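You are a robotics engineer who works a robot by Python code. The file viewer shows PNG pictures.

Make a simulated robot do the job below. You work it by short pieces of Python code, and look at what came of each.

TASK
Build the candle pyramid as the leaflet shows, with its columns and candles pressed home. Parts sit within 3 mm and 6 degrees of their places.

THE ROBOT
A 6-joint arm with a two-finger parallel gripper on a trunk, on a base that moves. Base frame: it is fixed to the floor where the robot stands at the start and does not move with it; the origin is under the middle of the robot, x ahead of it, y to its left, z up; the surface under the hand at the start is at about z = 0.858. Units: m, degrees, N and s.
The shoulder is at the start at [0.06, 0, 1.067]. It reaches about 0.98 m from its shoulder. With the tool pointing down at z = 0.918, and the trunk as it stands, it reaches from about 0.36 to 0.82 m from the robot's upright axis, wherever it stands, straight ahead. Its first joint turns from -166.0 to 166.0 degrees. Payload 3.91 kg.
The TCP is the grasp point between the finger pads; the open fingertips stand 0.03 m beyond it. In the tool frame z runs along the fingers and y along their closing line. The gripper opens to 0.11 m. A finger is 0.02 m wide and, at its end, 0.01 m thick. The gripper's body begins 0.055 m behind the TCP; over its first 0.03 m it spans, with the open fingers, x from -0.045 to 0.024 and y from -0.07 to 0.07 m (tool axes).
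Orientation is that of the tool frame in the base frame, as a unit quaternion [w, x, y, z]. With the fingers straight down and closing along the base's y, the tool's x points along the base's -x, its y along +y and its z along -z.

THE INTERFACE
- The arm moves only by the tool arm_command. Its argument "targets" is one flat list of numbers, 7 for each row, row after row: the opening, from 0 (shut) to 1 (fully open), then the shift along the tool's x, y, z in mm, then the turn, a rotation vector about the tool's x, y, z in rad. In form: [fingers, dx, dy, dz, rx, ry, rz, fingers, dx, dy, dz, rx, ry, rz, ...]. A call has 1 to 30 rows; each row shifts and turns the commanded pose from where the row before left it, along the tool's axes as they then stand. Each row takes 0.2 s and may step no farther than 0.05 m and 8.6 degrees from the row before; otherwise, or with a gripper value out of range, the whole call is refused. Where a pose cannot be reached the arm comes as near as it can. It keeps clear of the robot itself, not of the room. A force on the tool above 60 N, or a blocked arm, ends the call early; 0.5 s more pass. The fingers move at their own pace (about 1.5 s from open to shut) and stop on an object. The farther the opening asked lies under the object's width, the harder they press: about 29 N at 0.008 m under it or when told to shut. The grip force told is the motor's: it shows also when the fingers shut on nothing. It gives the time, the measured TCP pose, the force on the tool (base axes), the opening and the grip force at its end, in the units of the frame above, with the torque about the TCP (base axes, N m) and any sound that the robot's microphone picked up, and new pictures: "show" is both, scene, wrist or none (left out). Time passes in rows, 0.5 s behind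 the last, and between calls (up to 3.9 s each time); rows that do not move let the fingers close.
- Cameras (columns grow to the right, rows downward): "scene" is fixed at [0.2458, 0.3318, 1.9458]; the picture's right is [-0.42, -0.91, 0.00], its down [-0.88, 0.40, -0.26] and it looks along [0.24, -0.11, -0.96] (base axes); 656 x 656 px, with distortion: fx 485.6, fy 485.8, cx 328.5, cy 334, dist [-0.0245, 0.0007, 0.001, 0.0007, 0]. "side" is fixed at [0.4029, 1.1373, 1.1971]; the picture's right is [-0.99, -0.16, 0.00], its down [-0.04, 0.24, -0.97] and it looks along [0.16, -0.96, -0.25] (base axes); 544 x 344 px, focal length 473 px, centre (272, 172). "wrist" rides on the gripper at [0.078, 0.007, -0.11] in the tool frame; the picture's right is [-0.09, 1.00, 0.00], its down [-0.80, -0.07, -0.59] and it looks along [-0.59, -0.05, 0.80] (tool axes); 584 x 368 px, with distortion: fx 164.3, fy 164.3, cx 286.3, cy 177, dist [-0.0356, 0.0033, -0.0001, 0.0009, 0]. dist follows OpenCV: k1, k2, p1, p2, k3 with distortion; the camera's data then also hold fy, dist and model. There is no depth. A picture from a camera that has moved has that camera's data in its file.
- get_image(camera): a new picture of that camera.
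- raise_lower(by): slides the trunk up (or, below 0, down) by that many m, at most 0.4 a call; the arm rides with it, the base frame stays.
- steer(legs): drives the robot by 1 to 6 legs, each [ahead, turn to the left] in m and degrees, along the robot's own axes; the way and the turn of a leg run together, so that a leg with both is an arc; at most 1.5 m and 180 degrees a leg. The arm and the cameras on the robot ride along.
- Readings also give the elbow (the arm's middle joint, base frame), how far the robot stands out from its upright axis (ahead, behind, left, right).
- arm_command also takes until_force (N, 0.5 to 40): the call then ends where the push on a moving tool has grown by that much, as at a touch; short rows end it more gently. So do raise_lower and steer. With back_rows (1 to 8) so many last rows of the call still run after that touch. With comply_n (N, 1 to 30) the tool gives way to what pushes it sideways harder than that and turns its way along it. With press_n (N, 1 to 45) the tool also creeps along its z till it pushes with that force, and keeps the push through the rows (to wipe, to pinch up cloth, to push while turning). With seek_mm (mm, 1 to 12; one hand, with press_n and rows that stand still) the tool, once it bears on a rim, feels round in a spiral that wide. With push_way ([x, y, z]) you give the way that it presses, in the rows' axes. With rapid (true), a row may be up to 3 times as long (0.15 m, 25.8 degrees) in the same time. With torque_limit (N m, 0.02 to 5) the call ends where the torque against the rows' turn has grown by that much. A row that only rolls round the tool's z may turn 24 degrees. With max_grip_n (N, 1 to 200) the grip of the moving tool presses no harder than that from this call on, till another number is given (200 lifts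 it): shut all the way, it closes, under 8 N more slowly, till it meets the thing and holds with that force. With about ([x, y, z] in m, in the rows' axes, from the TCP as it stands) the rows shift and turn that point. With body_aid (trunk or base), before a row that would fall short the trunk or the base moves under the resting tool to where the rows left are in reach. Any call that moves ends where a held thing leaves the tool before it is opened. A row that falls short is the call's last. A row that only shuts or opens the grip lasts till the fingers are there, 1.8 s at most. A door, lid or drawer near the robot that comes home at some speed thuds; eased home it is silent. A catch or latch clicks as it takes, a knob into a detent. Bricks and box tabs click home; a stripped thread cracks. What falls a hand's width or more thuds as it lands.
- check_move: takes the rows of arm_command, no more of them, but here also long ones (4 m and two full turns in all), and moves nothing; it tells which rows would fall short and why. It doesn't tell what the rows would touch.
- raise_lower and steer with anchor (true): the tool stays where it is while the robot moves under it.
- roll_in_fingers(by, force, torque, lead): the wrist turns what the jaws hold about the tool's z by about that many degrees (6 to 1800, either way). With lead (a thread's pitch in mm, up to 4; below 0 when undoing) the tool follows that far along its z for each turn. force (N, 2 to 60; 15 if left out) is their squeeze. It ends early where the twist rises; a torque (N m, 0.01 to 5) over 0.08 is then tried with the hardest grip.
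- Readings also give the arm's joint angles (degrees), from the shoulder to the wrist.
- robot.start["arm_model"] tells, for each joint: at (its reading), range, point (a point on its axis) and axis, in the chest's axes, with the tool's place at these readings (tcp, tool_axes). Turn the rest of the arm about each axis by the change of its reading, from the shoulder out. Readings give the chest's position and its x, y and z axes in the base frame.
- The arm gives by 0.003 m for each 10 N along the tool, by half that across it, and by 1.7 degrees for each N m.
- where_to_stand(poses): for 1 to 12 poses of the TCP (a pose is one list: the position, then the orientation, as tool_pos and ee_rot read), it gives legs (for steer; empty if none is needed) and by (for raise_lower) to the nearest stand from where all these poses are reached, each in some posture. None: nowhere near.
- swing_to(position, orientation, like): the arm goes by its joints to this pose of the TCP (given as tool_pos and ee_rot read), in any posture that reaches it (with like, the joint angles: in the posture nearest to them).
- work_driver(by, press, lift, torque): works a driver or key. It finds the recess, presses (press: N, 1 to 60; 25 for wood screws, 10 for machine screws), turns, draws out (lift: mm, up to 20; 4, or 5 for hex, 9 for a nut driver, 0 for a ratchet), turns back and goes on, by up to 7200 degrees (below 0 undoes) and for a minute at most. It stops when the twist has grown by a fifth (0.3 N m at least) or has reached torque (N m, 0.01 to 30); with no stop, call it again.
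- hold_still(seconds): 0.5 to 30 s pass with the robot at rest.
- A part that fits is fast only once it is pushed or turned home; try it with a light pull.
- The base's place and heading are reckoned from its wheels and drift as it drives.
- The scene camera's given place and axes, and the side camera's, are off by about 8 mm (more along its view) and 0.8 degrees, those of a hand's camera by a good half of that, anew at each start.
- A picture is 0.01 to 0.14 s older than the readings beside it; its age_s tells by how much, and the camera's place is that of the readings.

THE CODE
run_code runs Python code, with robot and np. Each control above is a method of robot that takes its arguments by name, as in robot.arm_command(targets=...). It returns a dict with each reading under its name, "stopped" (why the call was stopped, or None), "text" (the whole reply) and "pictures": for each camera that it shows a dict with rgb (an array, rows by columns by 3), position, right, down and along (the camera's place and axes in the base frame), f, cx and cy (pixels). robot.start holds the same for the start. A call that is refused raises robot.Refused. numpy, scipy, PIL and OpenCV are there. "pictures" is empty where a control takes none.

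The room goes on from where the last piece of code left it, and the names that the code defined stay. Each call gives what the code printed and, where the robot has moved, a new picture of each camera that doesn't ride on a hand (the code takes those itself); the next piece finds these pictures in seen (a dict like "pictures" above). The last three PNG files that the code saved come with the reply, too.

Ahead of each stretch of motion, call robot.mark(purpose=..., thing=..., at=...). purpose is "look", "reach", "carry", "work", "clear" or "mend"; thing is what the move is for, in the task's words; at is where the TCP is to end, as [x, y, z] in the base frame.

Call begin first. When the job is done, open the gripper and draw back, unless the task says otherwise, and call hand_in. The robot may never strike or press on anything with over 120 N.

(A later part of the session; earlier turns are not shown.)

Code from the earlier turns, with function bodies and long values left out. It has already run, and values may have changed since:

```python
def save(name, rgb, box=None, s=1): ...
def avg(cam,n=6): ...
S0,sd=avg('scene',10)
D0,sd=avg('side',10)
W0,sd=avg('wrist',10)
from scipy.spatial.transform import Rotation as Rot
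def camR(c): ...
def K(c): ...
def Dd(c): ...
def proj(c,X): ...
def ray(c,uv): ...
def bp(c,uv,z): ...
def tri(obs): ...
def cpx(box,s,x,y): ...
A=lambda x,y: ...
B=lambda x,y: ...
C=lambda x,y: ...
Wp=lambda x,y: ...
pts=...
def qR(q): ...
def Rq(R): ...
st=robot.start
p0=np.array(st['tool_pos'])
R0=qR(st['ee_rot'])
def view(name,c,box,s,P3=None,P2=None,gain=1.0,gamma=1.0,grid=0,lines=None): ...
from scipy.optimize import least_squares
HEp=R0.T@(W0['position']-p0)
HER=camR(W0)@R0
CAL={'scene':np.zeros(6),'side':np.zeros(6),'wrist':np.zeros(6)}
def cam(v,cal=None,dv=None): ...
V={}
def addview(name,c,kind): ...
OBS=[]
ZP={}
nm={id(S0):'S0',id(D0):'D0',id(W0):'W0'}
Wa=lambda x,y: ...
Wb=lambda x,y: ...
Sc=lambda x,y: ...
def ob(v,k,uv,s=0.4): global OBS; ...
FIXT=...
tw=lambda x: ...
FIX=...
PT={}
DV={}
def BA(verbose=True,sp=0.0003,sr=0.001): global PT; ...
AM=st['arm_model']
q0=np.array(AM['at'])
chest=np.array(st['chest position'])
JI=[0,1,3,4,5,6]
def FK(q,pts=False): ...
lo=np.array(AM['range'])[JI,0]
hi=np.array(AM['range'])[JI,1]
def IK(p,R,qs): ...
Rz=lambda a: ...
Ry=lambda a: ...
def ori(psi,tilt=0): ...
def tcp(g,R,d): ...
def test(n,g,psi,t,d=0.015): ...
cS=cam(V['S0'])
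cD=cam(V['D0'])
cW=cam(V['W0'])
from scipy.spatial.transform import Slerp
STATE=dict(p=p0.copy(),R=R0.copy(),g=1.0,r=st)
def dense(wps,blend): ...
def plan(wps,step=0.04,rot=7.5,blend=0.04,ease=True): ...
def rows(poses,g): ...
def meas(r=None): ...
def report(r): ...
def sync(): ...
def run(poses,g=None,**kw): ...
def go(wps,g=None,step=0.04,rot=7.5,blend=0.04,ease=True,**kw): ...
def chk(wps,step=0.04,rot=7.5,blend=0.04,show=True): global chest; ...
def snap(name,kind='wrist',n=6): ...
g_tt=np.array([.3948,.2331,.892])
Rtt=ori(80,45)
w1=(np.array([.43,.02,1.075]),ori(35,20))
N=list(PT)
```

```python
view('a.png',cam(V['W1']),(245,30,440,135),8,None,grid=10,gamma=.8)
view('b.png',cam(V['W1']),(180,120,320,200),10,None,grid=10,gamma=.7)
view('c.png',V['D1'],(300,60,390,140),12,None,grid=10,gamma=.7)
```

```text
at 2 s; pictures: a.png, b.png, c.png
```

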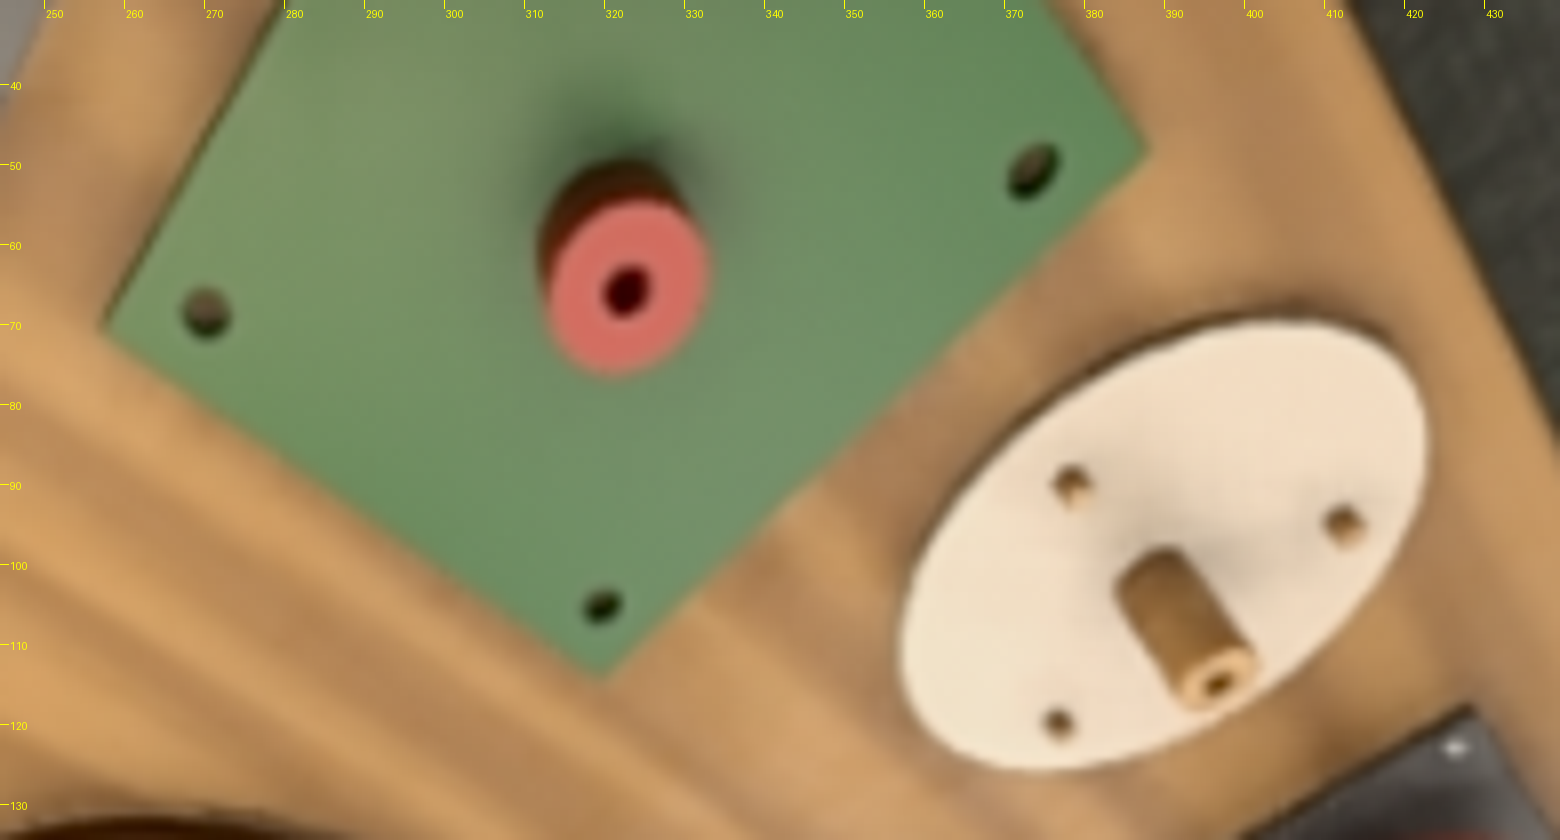

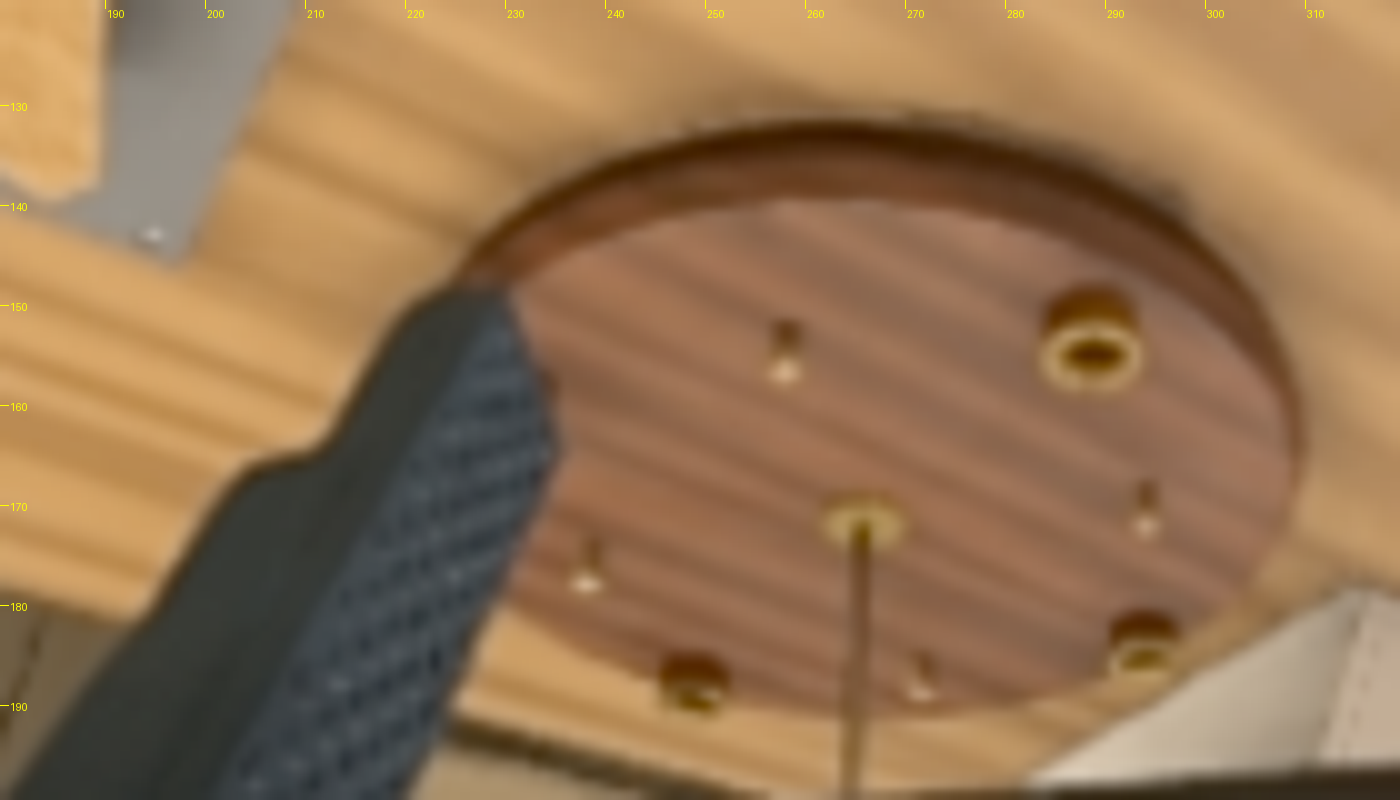

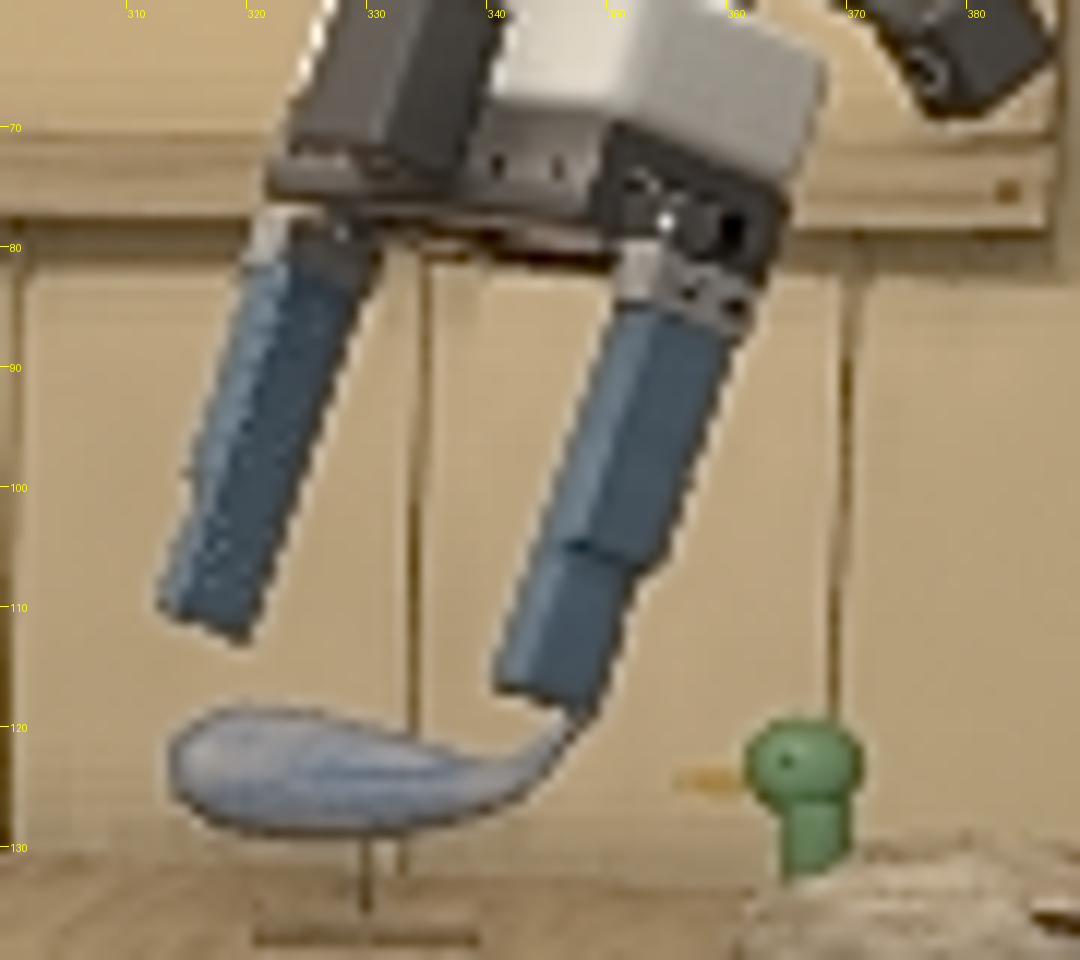

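```python
def obs(v,box,s,d,sig=0.3):
    for k,(x,y) in d.items(): ob(v,k,cpx(box,s,x,y),sig)
obs('W1',(245,30),8,dict(rh2=(206,313),rh1=(602,606),rh4=(1033,171),roof_top=(627,291),tt_top=(1218,683),rc2=(103,329),rc1=(598,685),rc4=(1150,151),scrB=(1455,747)))
obs('W1',(180,120),10,dict(bs3=(152,234),cupfront=(1092,357),shaft_bot=(864,523),cupleft=(1143,657),cupback=(693,697),pegFR=(785,371),pegFL=(1146,524),pegBR=(586,582),pegBL=(920,690)))
obs('S0',(260,180),5,dict(cupback=(265,116),cupright=(540,245),pegFR=(483,380),pegFL=(249,448),pegBR=(408,167),pegBL=(180,232)))
obs('D0',(150,95),5,dict(cupback=(118,435),cupright=(393,395),pegFR=(472,432),pegBR=(254,413),pegBL=(144,479)),0.6)
obs('W0',(370,0),6,dict(pegFL=(409,1020)),0.4)
p1,R1=V['W1']['p'],V['W1']['R']
for Xt,xy in [((.01,-.055,.03),(247,646)),((-.01,-.065,.03),(156,607)),((-.01,.055,.03),(492,688)),((.01,.065,.03),(594,716))]:
    FIX.append(('D0',p1+R1@np.array(Xt),cpx((300,60),12,*xy),0.5))
BA()
g_tt=np.array([*PT['tt_top'][:2],.892])
go([(tcp(g_tt,Rtt,.015)+[0,0,.06]-Rtt[:,2]*0.02,Rtt)],g=0.40)
snap('W2');snap('S2','scene');snap('D2','side')
N=list(PT)
view('a.png',cam(V['W2']),(0,0,584,230),3,[PT[n] for n in N],grid=20)
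```

```text
rms 0.671456376064789
scene [ 8.8 -4.1 -2.6] [-0.35  1.4  -0.34] sd [4.6 4.1 3.2] [0.22 0.25 0.16]
side [-12.  -23.6  -2. ] [0.36 0.14 0.05] sd [3.3 3.9 2.9] [0.15 0.22 0.16]
wrist [-3.5 -5.3 -0.9] [-0.34 -0.43  0.  ] sd [0.8 0.6 0.7] [0.12 0.23 0.14]
S0 34 rms 0.24 [] 
D0 30 rms 0.32 [] 
W0 18 rms 0.18 [] (array([-0. ,  0.3,  0.1]), array([0.04, 0.02, 0.02]))
W1 18 rms 0.16 [] (array([ 0.1, -0.2,  0. ]), array([-0.01, -0.03, -0.02]))
bs1 [ 0.2996 -0.2516  0.8629] [1.1 0.9 1.6]
bs2 [ 0.3273 -0.0329  0.8618] [0.9 0.9 1.3]
bs3 [ 0.6903 -0.0793  0.8613] [1.9 1.2 1.6]
bs4 [ 0.6618 -0.2966  0.8633] [2.1 1.6 2. ]
cand1 [0.5317 0.5468 0.9413] [1.7 2.4 1.5]
cand4 [0.5098 0.3729 0.942 ] [1.3 1.9 1.2]
col1top [0.6042 0.5364 0.9979] [1.7 2.3 1.6]
col4top [0.582  0.3619 0.9986] [1.4 1.9 1.3]
cupback [0.7961 0.0979 0.8916] [1.8 1.6 1.7]
cupfront [0.5915 0.1249 0.8931] [1.1 1.2 1. ]
cupleft [0.708  0.2144 0.8924] [1.5 1.7 1.4]
cupright [0.6813 0.0081 0.8924] [1.6 1.5 2.1]
hubtop [0.4221 0.3885 0.9451] [1.2 1.9 1.2]
pegBL [0.7582 0.1602 0.8914] [1.6 1.6 1.6]
pegBR [0.7437 0.0474 0.8919] [1.6 1.4 1.5]
pegFL [0.6454 0.1754 0.8917] [1.3 1.5 1.4]
pegFR [0.6308 0.0625 0.8921] [1.3 1.2 1.3]
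rc1 [0.4827 0.1354 0.8622] [1.  1.2 1.2]
rc2 [ 0.4662 -0.0085  0.8618] [0.9 0.8 1.2]
rc3 [0.3235 0.0057 0.8617] [0.8 0.9 1.3]
rc4 [0.3383 0.1502 0.8627] [0.8 1.2 1.1]
rh1 [0.4656 0.1216 0.8625] [0.9 1.1 1. ]
rh2 [0.4535 0.0084 0.8619] [0.9 0.8 1.1]
rh3 [0.3403 0.0202 0.862 ] [0.8 0.9 1.2]
rh4 [0.3522 0.1341 0.8622] [0.8 1.1 1. ]
roof_top [0.4028 0.0708 0.8846] [0.7 0.9 1. ]
scrA [0.4067 0.5911 0.864 ] [1.6 2.5 1.4]
scrB [0.3779 0.3633 0.8623] [1.1 1.9 1. ]
scrC [0.6047 0.3333 0.8645] [1.4 1.9 1.3]
shaft_bot [0.6958 0.1118 0.8794] [1.5 1.5 1.4]
shaft_top [0.6953 0.1117 1.0739] [1.3 1.6 1.5]
snowtop [0.4569 0.4574 0.9291] [1.4 2.1 1.3]
treetop [0.4281 0.5391 0.9245] [1.6 2.3 1.4]
tt_top [0.3922 0.2348 0.9044] [0.8 1.4 0.9]
t 4.5 stop None pos [0.3894 0.2102 0.9771] err mm [ 1.5 -0.2  0.4] rot [-0.   -0.1  -0.14] F [-0.1, 0.3, -0.5] T [0.0, 0.02, -0.01] w 0.0445 0.0 q [-12.7, 13.3, 0.0, 143.2, 87.5, 40.6, -145.9]
   >> joints allow a turn about the tool's z of: [310.0, -20.0]
at 4 s; pictures: scene, side, a.png
```

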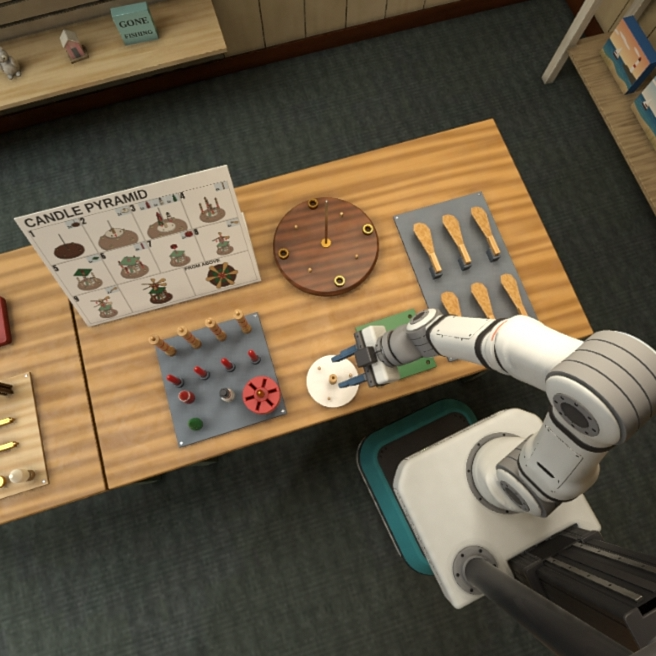

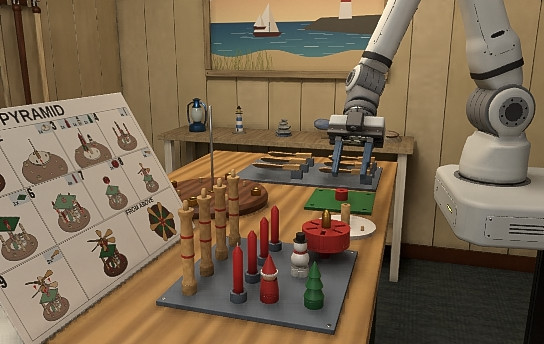

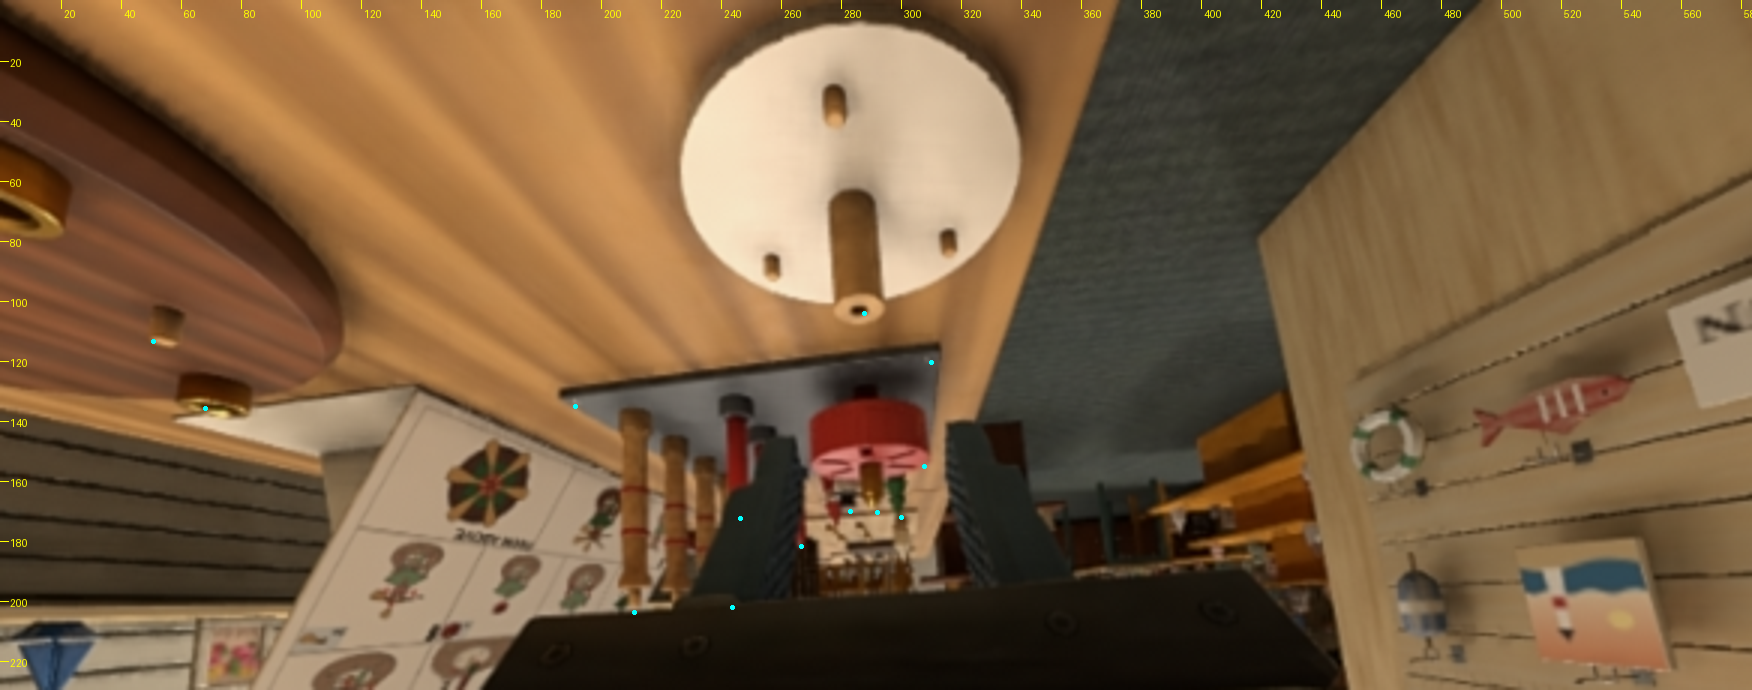

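```python
view('a.png',cam(V['W2']),(180,0,350,210),6,None,grid=10,gamma=.8)
view('b.png',cam(V['W2']),(0,35,150,150),9,None,grid=10,gamma=.7)
view('c.png',V['D2'],(315,130,385,245),10,None,grid=10,gamma=.7)
```

```text
at 4 s; pictures: a.png, b.png, c.png
```

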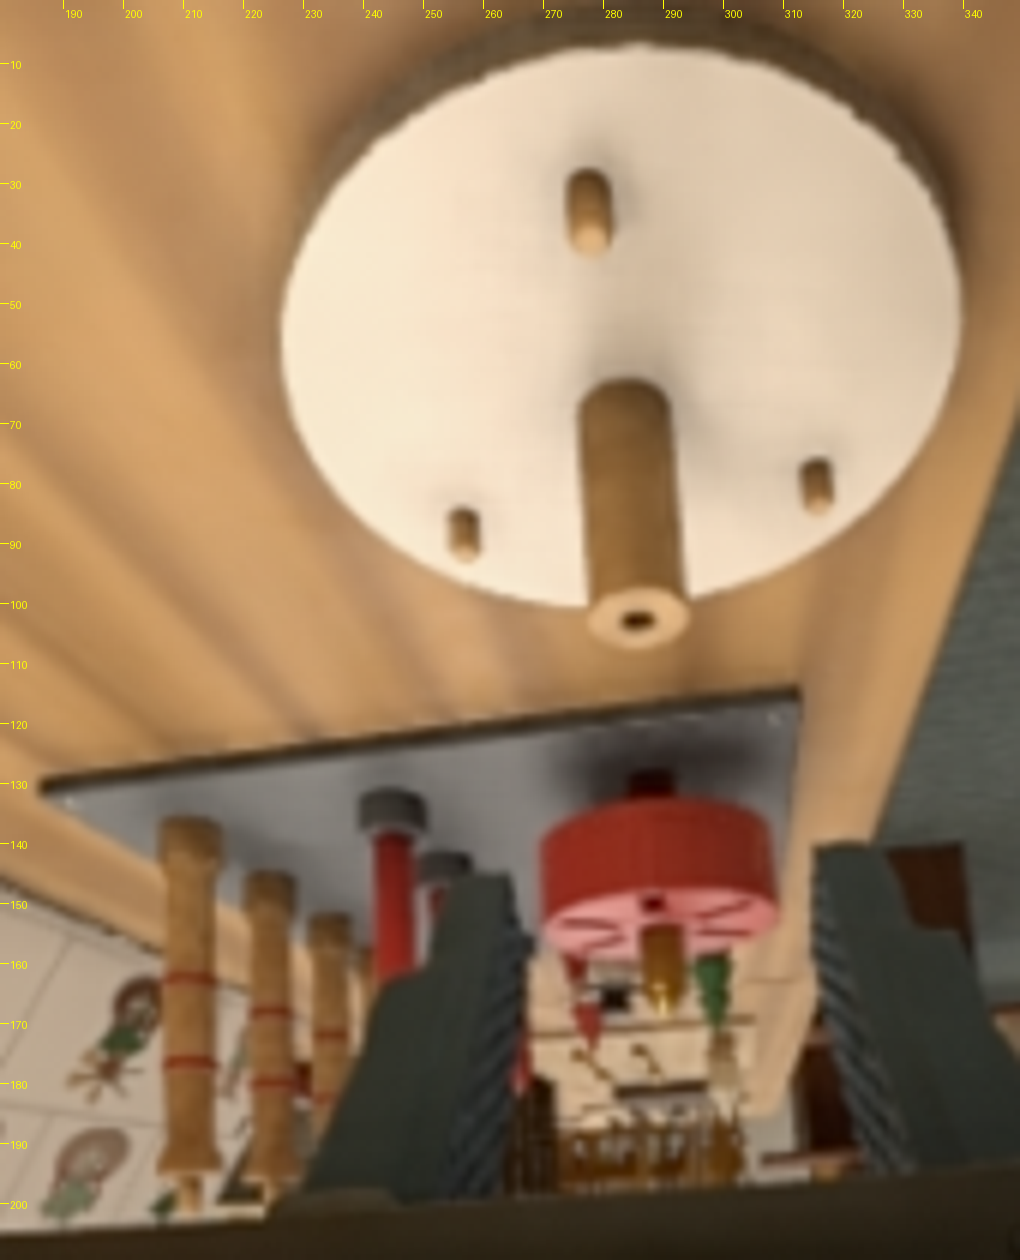

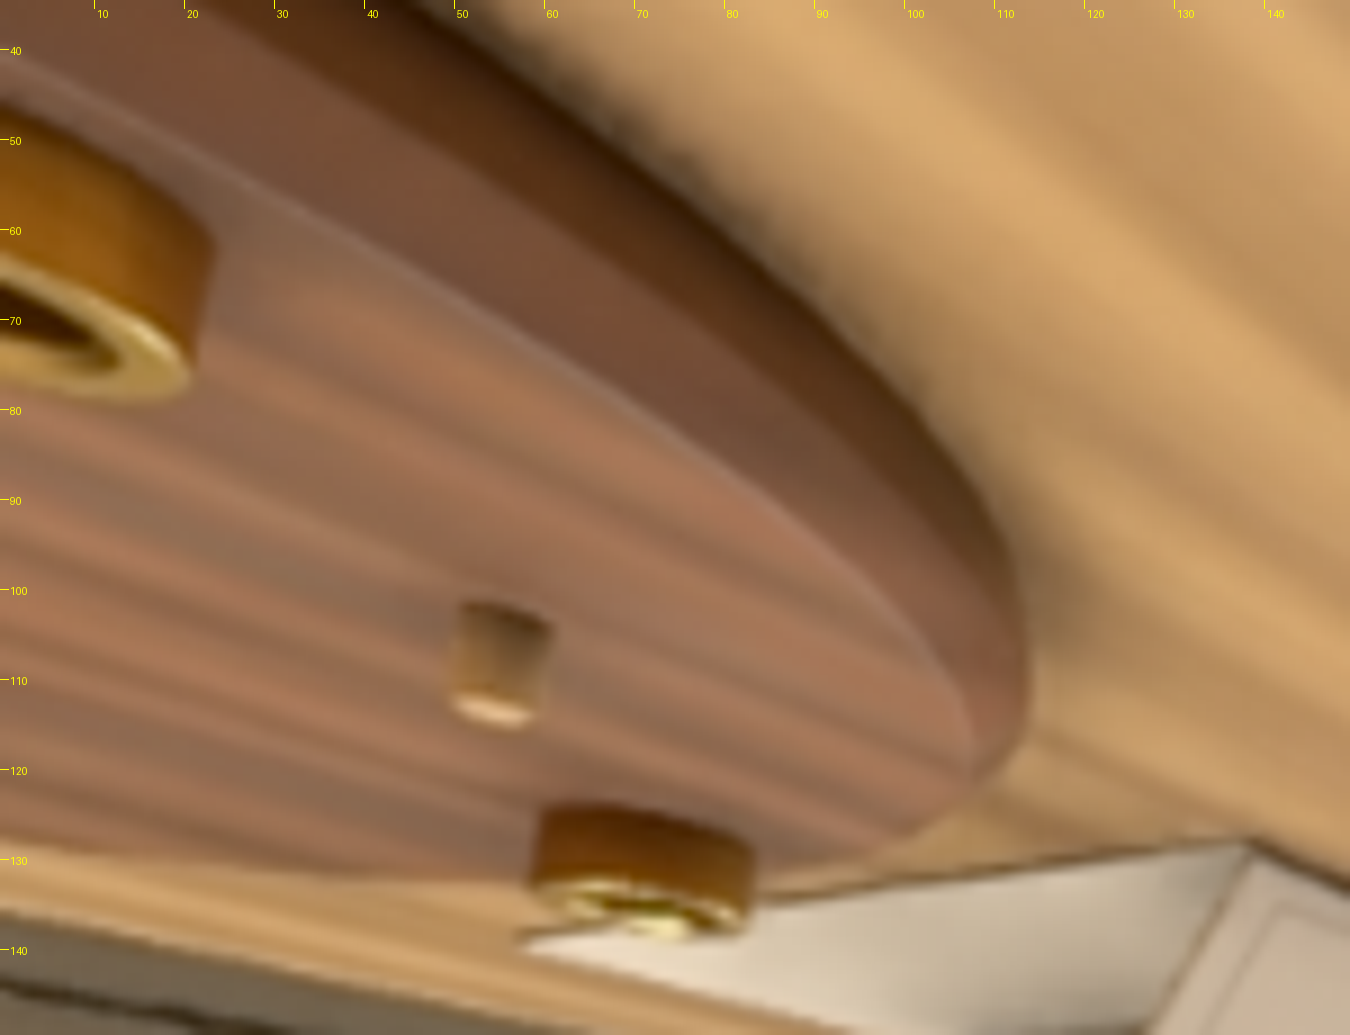

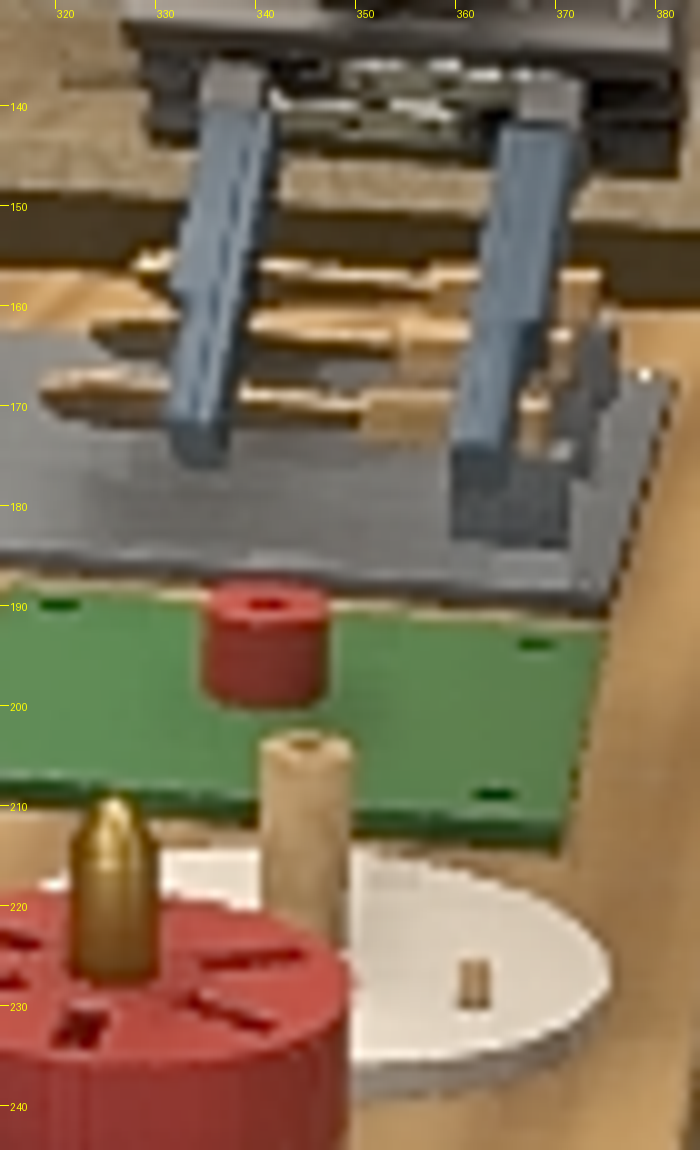

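```python
obs('W2',(180,0),6,dict(tt_top=(638,620),scrB=(776,718),scrC=(68,802),hubtop=(664,1012),snowtop=(615,1010),treetop=(717,1030),pinR=(590,243),pinB=(466,555),pinF=(819,507)))
obs('W2',(0,35),9,dict(pegFL=(494,714),cupleft=(641,911)),0.5)
obs('W1',(245,30),8,dict(pinR=(1078,497),pinF=(1351,539),pinB=(1063,735)),0.4)
obs('S0',(260,180),5,dict(pinR=(453,974),pinB=(296,939),pinF=(345,1091)),0.4)
obs('W0',(370,0),6,dict(pinR=(785,288),pinB=(869,435),pinF=(1076,151)),0.4)
obs('D0',(315,130),10,dict(pinF=(474,962)),0.5)
p2,R2=V['W2']['p'],V['W2']['R']; w=0.0445/2
FIX.append(('D0',p2+R2@np.array([0,-w-.005,.03]),cpx((315,130),10,198,443),0.4))
FIX.append(('D0',p2+R2@np.array([-.01,w+.005,.03]),cpx((315,130),10,478,445),0.5))
BA()
```

```text
rms 0.7831468148466175
scene [6.  0.3 4.6] [-0.32  1.18 -0.6 ] sd [3.7 4.  2.6] [0.21 0.2  0.12]
side [ -5.5 -10.4  -6.3] [ 0.1  -0.11 -0.29] sd [2.3 2.9 2.4] [0.13 0.17 0.11]
wrist [-2.9 -4.2 -1.5] [-0.12 -0.65  0.2 ] sd [0.5 0.5 0.5] [0.1  0.16 0.11]
S0 37 rms 0.26 [] 
D0 31 rms 0.33 [] 
W0 21 rms 0.22 [] (array([-0.1,  0.3,  0.3]), array([ 0.09,  0.04, -0.02]))
W1 21 rms 0.18 [] (array([ 0.5,  0. , -0.2]), array([-0.02, -0.05, -0.01]))
W2 11 rms 0.22 [] (array([-0.1, -0.2,  0.2]), array([ 0.01, -0.03, -0.  ]))
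bs1 [ 0.2994 -0.2516  0.8614] [1.  0.9 1.7]
bs2 [ 0.3281 -0.0316  0.8593] [0.7 0.8 1.2]
bs3 [ 0.6935 -0.0803  0.8607] [1.7 1.1 1.7]
bs4 [ 0.6636 -0.2984  0.8633] [1.8 1.5 2. ]
cand1 [0.5371 0.553  0.9379] [1.2 1.8 1.3]
cand4 [0.5141 0.3771 0.9392] [1.  1.5 1.1]
col1top [0.6101 0.5421 0.9953] [1.2 1.7 1.4]
col4top [0.5867 0.3656 0.9966] [1.  1.4 1.2]
cupback [0.8016 0.0981 0.8911] [1.5 1.3 1.5]
cupfront [0.5952 0.1263 0.8914] [0.8 1.  0.9]
cupleft [0.7131 0.2167 0.8908] [1.1 1.2 1. ]
cupright [0.6851 0.0082 0.8916] [1.4 1.4 2. ]
hubtop [0.4261 0.3927 0.9411] [0.7 1.4 0.8]
pegBL [0.7636 0.1612 0.8906] [1.3 1.3 1.4]
pegBR [0.7484 0.0474 0.8912] [1.3 1.2 1.4]
pegFL [0.6497 0.1775 0.8901] [1.1 1.1 0.9]
pegFR [0.6345 0.0631 0.8908] [1.1 1.  1.2]
pinB [0.4328 0.254  0.8682] [0.6 1.2 0.9]
pinF [0.3615 0.2636 0.8681] [0.5 1.1 0.8]
pinR [0.3892 0.197  0.8682] [0.5 1.1 1.1]
rc1 [0.4855 0.1375 0.8596] [0.7 1.  1.1]
rc2 [ 0.4681 -0.008   0.8597] [0.8 0.7 1.1]
rc3 [0.3244 0.0073 0.8588] [0.7 0.8 1.2]
rc4 [0.3397 0.153  0.8593] [0.5 0.9 0.9]
rh1 [0.4682 0.1236 0.8598] [0.7 0.9 0.9]
rh2 [0.4553 0.0091 0.8596] [0.7 0.7 1. ]
rh3 [0.3414 0.0219 0.8592] [0.7 0.8 1. ]
rh4 [0.3537 0.1367 0.8589] [0.5 0.8 0.9]
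roof_top [0.4044 0.0725 0.882 ] [0.6 0.7 0.9]
scrA [0.4115 0.5986 0.8596] [1.  1.9 1.2]
scrB [0.3806 0.3684 0.8586] [0.6 1.3 0.7]
scrC [0.6101 0.3362 0.8603] [1.1 1.5 1.2]
shaft_bot [0.7005 0.1126 0.8781] [1.2 1.3 1.3]
shaft_top [0.6992 0.1125 1.0743] [1.2 1.4 1.3]
snowtop [0.4612 0.4625 0.9248] [0.8 1.5 1. ]
treetop [0.4327 0.5462 0.9211] [1.  1.8 1.1]
tt_top [0.3945 0.2383 0.9011] [0.5 1.  0.6]
at 4 s; pictures: none, as the robot has not moved
```

```python
ZP.clear()
EQZ=[['scrA','scrB','scrC','bs1','bs2','bs3','bs4'],['rh1','rh2','rh3','rh4','rc1','rc2','rc3','rc4'],['cupfront','cupback','cupleft','cupright'],['pegFL','pegFR','pegBL','pegBR'],['pinB','pinF','pinR']]
CEN=[(['shaft_top'],['shaft_bot'],.0002),(['cupfront','cupback'],['shaft_bot'],.0002),(['cupleft','cupright'],['shaft_bot'],.0002),(['pegFL','pegBR'],['shaft_bot'],.0002),(['pegFR','pegBL'],['shaft_bot'],.0002),(['rh1','rh3'],['roof_top'],.0002),(['rh2','rh4'],['roof_top'],.0002),(['pinB','pinF','pinR'],['tt_top'],.0003)]
def BA(verbose=True,sp=0.0003,sr=0.001):
    global PT
    names=sorted({o[1] for o in OBS if sum(q[1]==o[1] for q in OBS)>=2 or o[1] in ZP})
    obs_=[o for o in OBS if o[1] in names]
    wv=sorted({o[0] for o in obs_ if V[o[0]]['kind']=='wrist'})
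    X0=[]
    for n in names:
        oo=[(cam(V[o[0]]),o[2]) for o in obs_ if o[1]==n]
        X0.append(PT[n] if n in PT else tri(oo)[0] if len(oo)>1 else bp(oo[0][0],oo[0][1],ZP[n][0])[0])
    ix={n:i for i,n in enumerate(names)}
    byv={}
    for o in obs_: byv.setdefault(o[0],[]).append(o)
    byv={v:(np.array([ix[o[1]] for o in L]),np.array([o[2] for o in L]),np.array([o[3] for o in L]),[o[1] for o in L]) for v,L in byv.items()}
    nw=len(wv)
    def unpack(x): return {'scene':x[:6],'side':x[6:12],'wrist':x[12:18]},{v:x[18+6*i:24+6*i] for i,v in enumerate(wv)},x[18+6*nw:].reshape(-1,3)
    pri=np.r_[[.009]*3,[.014]*3,[.009]*3,[.014]*3,[.005]*3,[.008]*3,np.tile([sp]*3+[sr]*3,nw)]
    def res(x,parts=False):
        cal,dv,X=unpack(x); r=[]; cs={v:cam(V[v],cal,dv.get(v)) for v in byv}
        for v,(I,U,S,_) in byv.items(): r.append(((proj(cs[v],X[I])-U)/S[:,None]).ravel())
        rf=[(proj(cs[v],Xw)[0]-uv)/s for v,Xw,uv,s in FIX]; r+=rf
        c=cam(dict(V['W0'],R=np.eye(3),p=np.zeros(3)),cal)
        rt=((proj(c,[f[0] for f in FIXT])-[f[1] for f in FIXT])/np.array([f[2] for f in FIXT])[:,None]).ravel(); r.append(rt)
        if parts: return np.round(np.ravel(rf),1),np.round(rt,1)
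        r.append([(X[ix[n],2]-z)/s for n,(z,s) in ZP.items() if n in ix])
        for G in EQZ:
            z=X[[ix[n] for n in G if n in ix],2]; r.append((z-z.mean())/.0003)
        for a,b,s in CEN:
            if all(n in ix for n in a+b): r.append((X[[ix[n] for n in a],:2].mean(0)-X[[ix[n] for n in b],:2].mean(0))/s)
        r.append(x[:18+6*nw]/pri)
        return np.concatenate(r)
    x0=np.r_[CAL['scene'],CAL['side'],CAL['wrist'],np.ravel([DV.get(v,np.zeros(6)) for v in wv]),np.ravel(X0)]
    s=least_squares(res,x0,x_scale=0.001,loss='soft_l1',f_scale=2,max_nfev=15)
    cal,dv,X=unpack(s.x); CAL.update({k:v.copy() for k,v in cal.items()}); DV.update(dv); PT={n:X[ix[n]] for n in names}
    cov=np.linalg.inv(s.jac.T@s.jac); sd=np.sqrt(np.diag(cov))
    print('rms',np.sqrt(np.mean(s.fun**2)),'fix',*res(s.x,True))
    for i,k in enumerate(['scene','side','wrist']): print(k,np.round(cal[k][:3]*1e3,1),np.round(np.degrees(cal[k][3:]),2),'sd',np.round(sd[6*i:6*i+3]*1e3,1),np.round(np.degrees(sd[6*i+3:6*i+6]),2))
    for v,(I,U,S,N) in byv.items():
        e=proj(cam(V[v],cal,dv.get(v)),X[I])-U
        print(v,len(I),'rms %.2f'%np.sqrt((e**2).mean()),[(n,np.round(a,1).tolist()) for n,a,ss in zip(N,e,S) if np.abs(a).max()>2.5*ss], (np.round(dv[v][:3]*1e3,1).tolist(),np.round(np.degrees(dv[v][3:]),2).tolist()) if v in dv else '')
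    for n in names:
        if verbose is True or (verbose and n.startswith(tuple(verbose))): print(n,PT[n],np.round(sd[18+6*nw+3*ix[n]:][:3]*1e3,1))
BA()
```

```text
rms 0.6545412730873218 fix [-0.2  0.4 -0.5  0.2 -0.4  0.2 -0.7  1.   2.  -1.1 -0.2 -0.2 -0.6 -2.   1.5 -0.6 -0.8  0.2 -1.7 -0.9] [ 0.6 -1.6  1.3  0.5 -1.3 -0.9 -1.5  0.7]
scene [ 5.5 -0.3  7.3] [-0.2   1.16 -0.63] sd [3.  3.  2.3] [0.16 0.16 0.11]
side [-4.1 -4.8 -5.4] [ 0.14 -0.03 -0.35] sd [2.  2.8 1.8] [0.08 0.11 0.1 ]
wrist [-3.2 -4.5 -1.2] [-0.18 -0.54  0.29] sd [0.5 0.4 0.5] [0.09 0.11 0.09]
S0 37 rms 0.25 [] 
D0 31 rms 0.37 [] 
W0 21 rms 0.25 [] ([-0.2, 0.1, 0.3], [0.05, 0.05, -0.01])
W1 21 rms 0.18 [] ([0.4, 0.1, -0.2], [-0.0, -0.06, -0.01])
W2 11 rms 0.19 [] ([-0.1, -0.2, 0.1], [0.01, -0.01, -0.0])
bs1 [ 0.2982 -0.2524  0.8575] [0.8 0.8 0.7]
bs2 [ 0.3277 -0.0311  0.8574] [0.6 0.7 0.7]
bs3 [ 0.6954 -0.0807  0.8574] [1.2 1.  0.7]
bs4 [ 0.6661 -0.3007  0.8574] [1.3 1.3 0.7]
cand1 [0.5384 0.5552 0.9368] [1.1 1.7 1. ]
cand4 [0.515  0.3786 0.938 ] [1.  1.4 0.9]
col1top [0.6117 0.5442 0.9944] [1.2 1.6 1. ]
col4top [0.5879 0.3669 0.9956] [1.  1.4 1. ]
cupback [0.8041 0.0984 0.8891] [1.2 1.1 0.8]
cupfront [0.5966 0.127  0.8892] [0.7 0.9 0.7]
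cupleft [0.7146 0.2174 0.8891] [1.  1.1 0.7]
cupright [0.6864 0.0081 0.8892] [1.  1.  0.8]
hubtop [0.4266 0.3944 0.9401] [0.7 1.3 0.7]
pegBL [0.7653 0.1619 0.8887] [1.1 1.1 0.8]
pegBR [0.7502 0.0475 0.8888] [1.  1.  0.8]
pegFL [0.6508 0.178  0.8887] [0.9 0.9 0.7]
pegFR [0.6357 0.0635 0.8888] [0.8 0.9 0.8]
pinB [0.4333 0.2553 0.8668] [0.5 1.  0.7]
pinF [0.3616 0.265  0.8668] [0.5 0.9 0.7]
pinR [0.3894 0.1982 0.8668] [0.4 0.8 0.7]
rc1 [0.4859 0.1383 0.8579] [0.7 0.9 0.7]
rc2 [ 0.4683 -0.0077  0.858 ] [0.6 0.7 0.7]
rc3 [0.3241 0.0078 0.8579] [0.6 0.8 0.7]
rc4 [0.3396 0.1541 0.8579] [0.5 0.8 0.7]
rh1 [0.4685 0.1243 0.858 ] [0.6 0.8 0.7]
rh2 [0.4556 0.0094 0.858 ] [0.5 0.6 0.7]
rh3 [0.341  0.0224 0.8579] [0.5 0.7 0.7]
rh4 [0.3537 0.1374 0.8579] [0.4 0.7 0.7]
roof_top [0.4047 0.0734 0.8804] [0.4 0.6 0.8]
scrA [0.412  0.6008 0.8575] [1.  1.7 0.7]
scrB [0.3808 0.3702 0.8573] [0.6 1.2 0.6]
scrC [0.6118 0.3382 0.8575] [1.  1.3 0.7]
shaft_bot [0.7005 0.1127 0.877 ] [0.8 0.9 1.2]
shaft_top [0.7005 0.1127 1.0735] [0.8 0.9 1. ]
snowtop [0.4619 0.4644 0.9236] [0.8 1.4 0.8]
treetop [0.4333 0.5485 0.9199] [0.9 1.7 0.8]
tt_top [0.3948 0.2395 0.9   ] [0.4 0.8 0.6]
at 4 s; pictures: none, as the robot has not moved
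```

```python
sync()
g_tt=np.array([*PT['tt_top'][:2],.888])
pg=tcp(g_tt,Rtt,.015)
poses=plan([(pg+[0,0,.03],Rtt),(pg,Rtt)],step=0.025,blend=0.02)
G=[.36]*len(poses)+[.36,0]; poses+= [poses[-1]]*2
run(poses,G)
snap('W3');snap('S3','scene');snap('D3','side')
view('a.png',cam(V['W3']),(150,20,430,210),5,[PT['tt_top'],PT['pinR'],PT['pinF'],PT['pinB']],grid=10,gamma=.8)
view('b.png',cam(V['D3']),(300,160,400,250),10,[PT['tt_top']],grid=10,gamma=.8)
```

```text
t 6.6 stop None pos [0.3897 0.2287 0.9001] err mm [-3.2 -0.3  1.5] rot [-0.03 -0.11  0.3 ] F [0.1, -0.1, 0.7] T [0.06, 0.0, -0.03] w 0.0171 28.9 q [-15.6, 27.9, 0.0, 142.9, 106.2, 41.7, -167.6]
   >> mean force: [0.06, -0.14, 0.22] | joints allow a turn about the tool's z of: [340.0, 0.0]
at 7 s; pictures: scene, side, a.png, b.png
```

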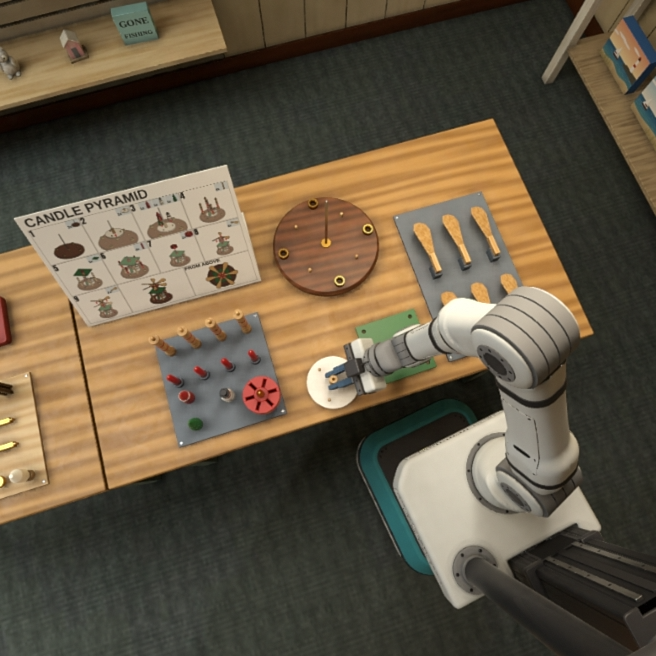

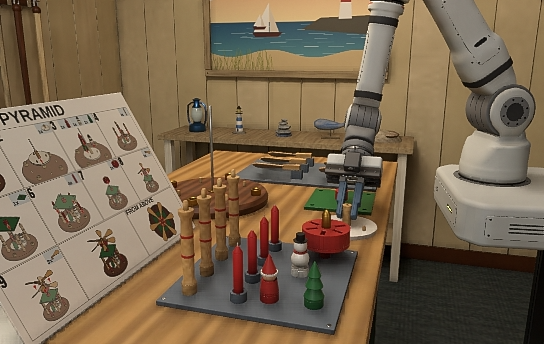

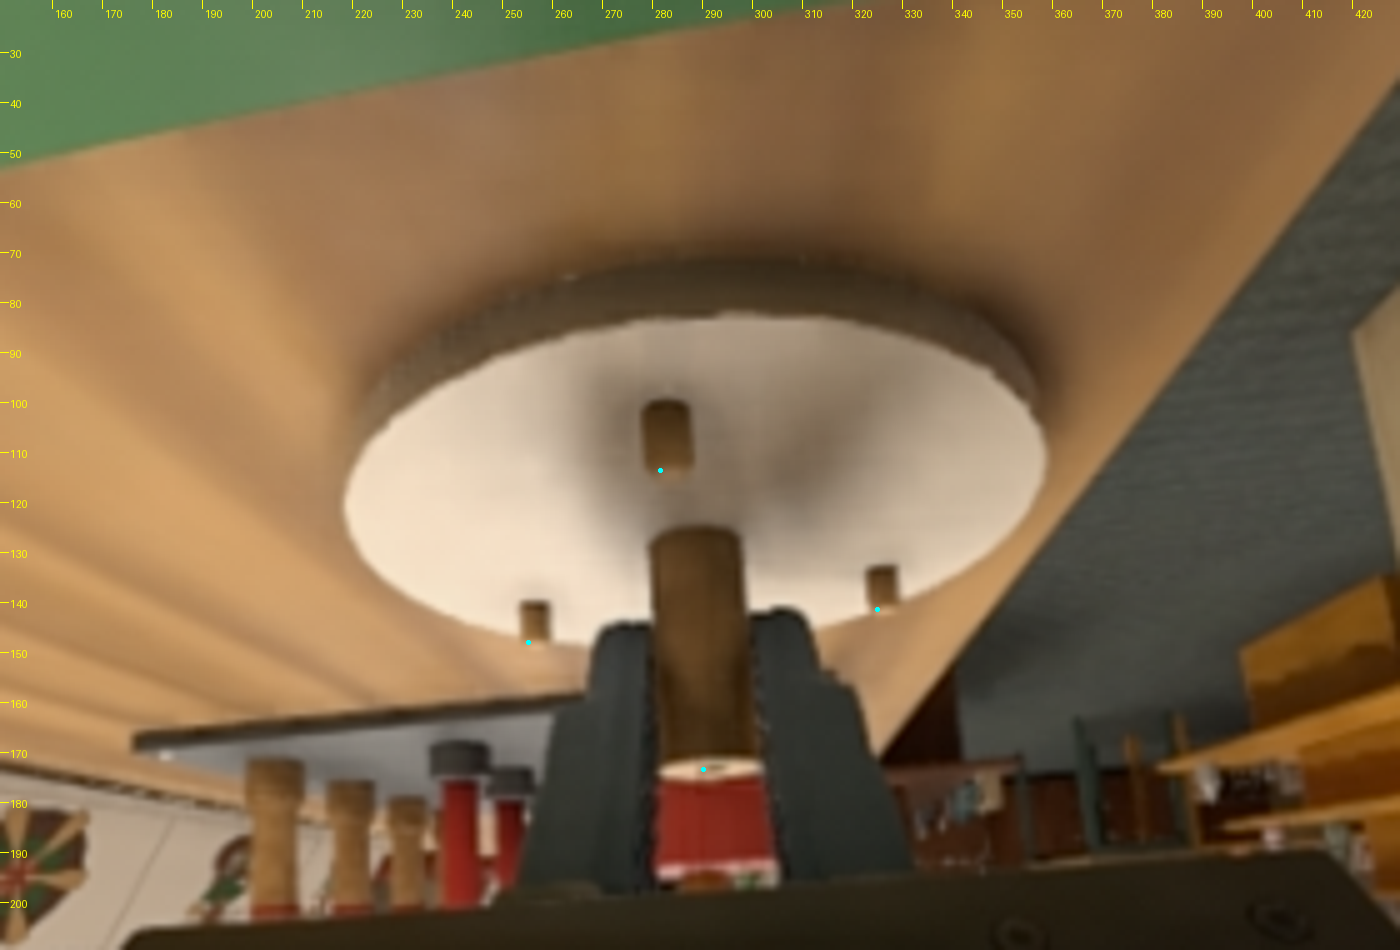

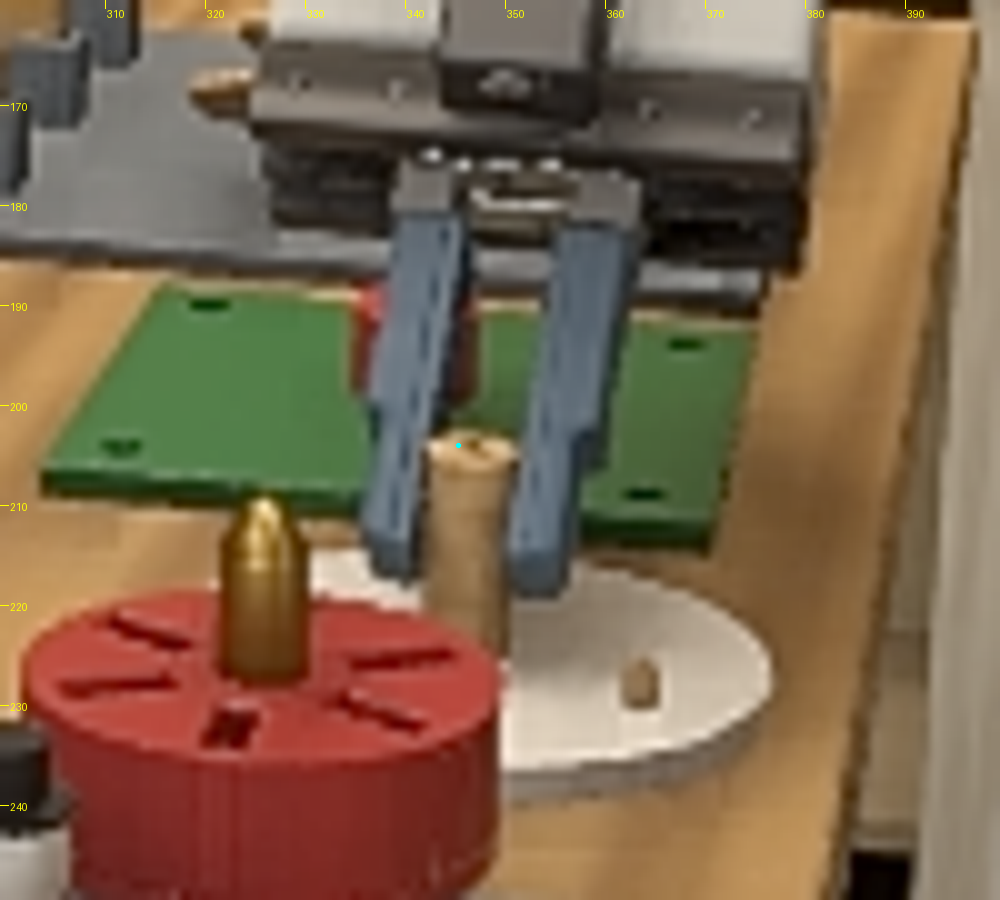

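```python
from scipy.ndimage import map_coordinates, gaussian_filter
def chan(c,w): return np.asarray(c['rgb'],float)@np.array(w,float)
def circ(X,r,a,n=(0,0,1)):
    n=np.array(n,float);n/=np.linalg.norm(n);u=np.cross([0,1,0],n);u/=np.linalg.norm(u);v=np.cross(n,u);a=np.radians(a)
    return np.array(X)+r*(np.cos(a)[:,None]*u+np.sin(a)[:,None]*v)
def edges(I,U,Nn,sign,rng=2.5,thr=0):
    t=np.arange(-rng-1,rng+1.01,0.1);out=[];ok=[]
    for u,n in zip(U,Nn):
        pr=0
        for o in(-.5,0,.5):
            P=u+t[:,None]*n+o*np.array([-n[1],n[0]]); pr=pr+map_coordinates(I,[P[:,1],P[:,0]],order=3,mode='nearest',prefilter=False)/3
        g=np.gradient(pr,t); g=np.abs(g) if sign==0 else g*sign
        k=10+np.argmax(g[10:-10]); 
        s=slice(k-7,k+8); ww=np.maximum(g[s]-0.6*g[k],0); tt=(ww*t[s]).sum()/max(ww.sum(),1e-9)
        out.append(u+tt*n); ok.append(g[k]>thr and 10<k<len(t)-11)
    return np.array(out),np.array(ok)
def circ_edges(c,X,r,angs,w=(0,0,1),sign=-1,rng=2.5,thr=5,n=(0,0,1)):
    a=np.array(angs,float);U=proj(c,circ(X,r,a,n));T=proj(c,circ(X,r,a+.5,n))-U;Nn=np.stack([T[:,1],-T[:,0]],1);Nn/=np.linalg.norm(Nn,axis=1)[:,None]
    o=proj(c,circ(X,r*1.01,a,n))-U; Nn*=np.sign((Nn*o).sum(1))[:,None]
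    E,ok=edges(chan(c,w),U,Nn,sign,rng,thr); return E[ok]
def circ_res(c,E,X,r,n=(0,0,1)):
    n=np.array(n,float);n/=np.linalg.norm(n);d=ray(c,E);t=((np.array(X)-c['position'])@n)/(d@n);Q=c['position']+d*t[:,None]-X
    u=np.cross([0,1,0],n);u/=np.linalg.norm(u);v=np.cross(n,u);a=np.degrees(np.arctan2(Q@v,Q@u))
    for it in range(3):
        U=proj(c,circ(X,r,a,n));T=(proj(c,circ(X,r,a+.2,n))-U)/.2; a=a+np.clip(((E-U)*T).sum(1)/(T*T).sum(1),-5,5)
    U=proj(c,circ(X,r,a,n));T=proj(c,circ(X,r,a+.2,n))-U;Nn=np.stack([T[:,1],-T[:,0]],1);Nn/=np.linalg.norm(Nn,axis=1)[:,None]
    return ((E-U)*Nn).sum(1)
def cv_(n): return cam(V[n],None,DV.get(n))
X=np.array([*PT['tt_top'][:2],.8585]);r=.060
for it in range(2):
    Es=[(cv_(v),circ_edges(cv_(v),X,r,np.arange(0,360,4),thr=12)) for v in('S0','W0','W1','W2')]
    s=least_squares(lambda x:np.concatenate([circ_res(c,E,x[:3],x[3]) for c,E in Es]),[*X,r],x_scale=.001,loss='cauchy',f_scale=.3);X=s.x[:3];r=s.x[3]
print('disc',X,r,[round(float(np.median(np.abs(circ_res(c,E,X,r)))),2) for c,E in Es]); Rdisc=r; Zdisc=X[2]
c=cv_('W3');X3=X+[-.002,0,0]
for it in range(3):
    E=circ_edges(c,X3,r,np.arange(0,360,3),thr=8)
    s=least_squares(lambda x:circ_res(c,E,x[:3],r,(x[3],x[4],1)),[*X3,0,0],x_scale=.001,loss='cauchy',f_scale=.3);X3=s.x[:3]
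print('W3 disc',X3,np.degrees(s.x[3:]),np.median(np.abs(s.fun)))
p3,R3=V['W3']['p'],V['W3']['R']; print('in tool',R3.T@(X3-p3))
tt_in=R3.T@(X3-p3); tt_ax=R3.T@np.array([0,0,1.])
Rh=R3.copy()
ph=np.array([*PT['shaft_top'][:2],PT['shaft_top'][2]+.006+.009])-Rh@tt_in
sync()
wps=[(p3+[0,0,.07],Rh),(np.array([.58,.14,ph[2]+.012]),Rh),(ph+[-.02,0,.008],Rh),(ph,Rh)]
chk(wps);print(ph)
```

```text
disc [0.3948 0.2396 0.8581] 0.059766842239318066 [0.09, 0.23, 0.18, 0.1]
W3 disc [0.3937 0.2409 0.8581] [ 0.0112 -0.1087] 0.08375451053866016
in tool [ 0.0192 -0.      0.0387]
0 [0.3901 0.2284 0.9167] [ -16.   24.  143.  103.   41. -163.] 0.0
3 [0.4326 0.2082 1.0068] [ -11.   13.  135.   76.   43. -134.] 0.0
6 [0.5101 0.1724 1.0776] [  -4.   13.  119.   60.   53. -117.] 0.0
9 [0.5934 0.1346 1.138 ] [   1.   19.  100.   51.   64. -107.] 0.0
12 [0.686  0.0994 1.1342] [   4.   32.   80.   48.   71. -103.] 0.0
13 [0.6981 0.0992 1.1295] [   4.   34.   77.   48.   71. -102.] 0.0
every row is in reach
[0.6981 0.0992 1.1295]
at 7 s; pictures: scene, side
```

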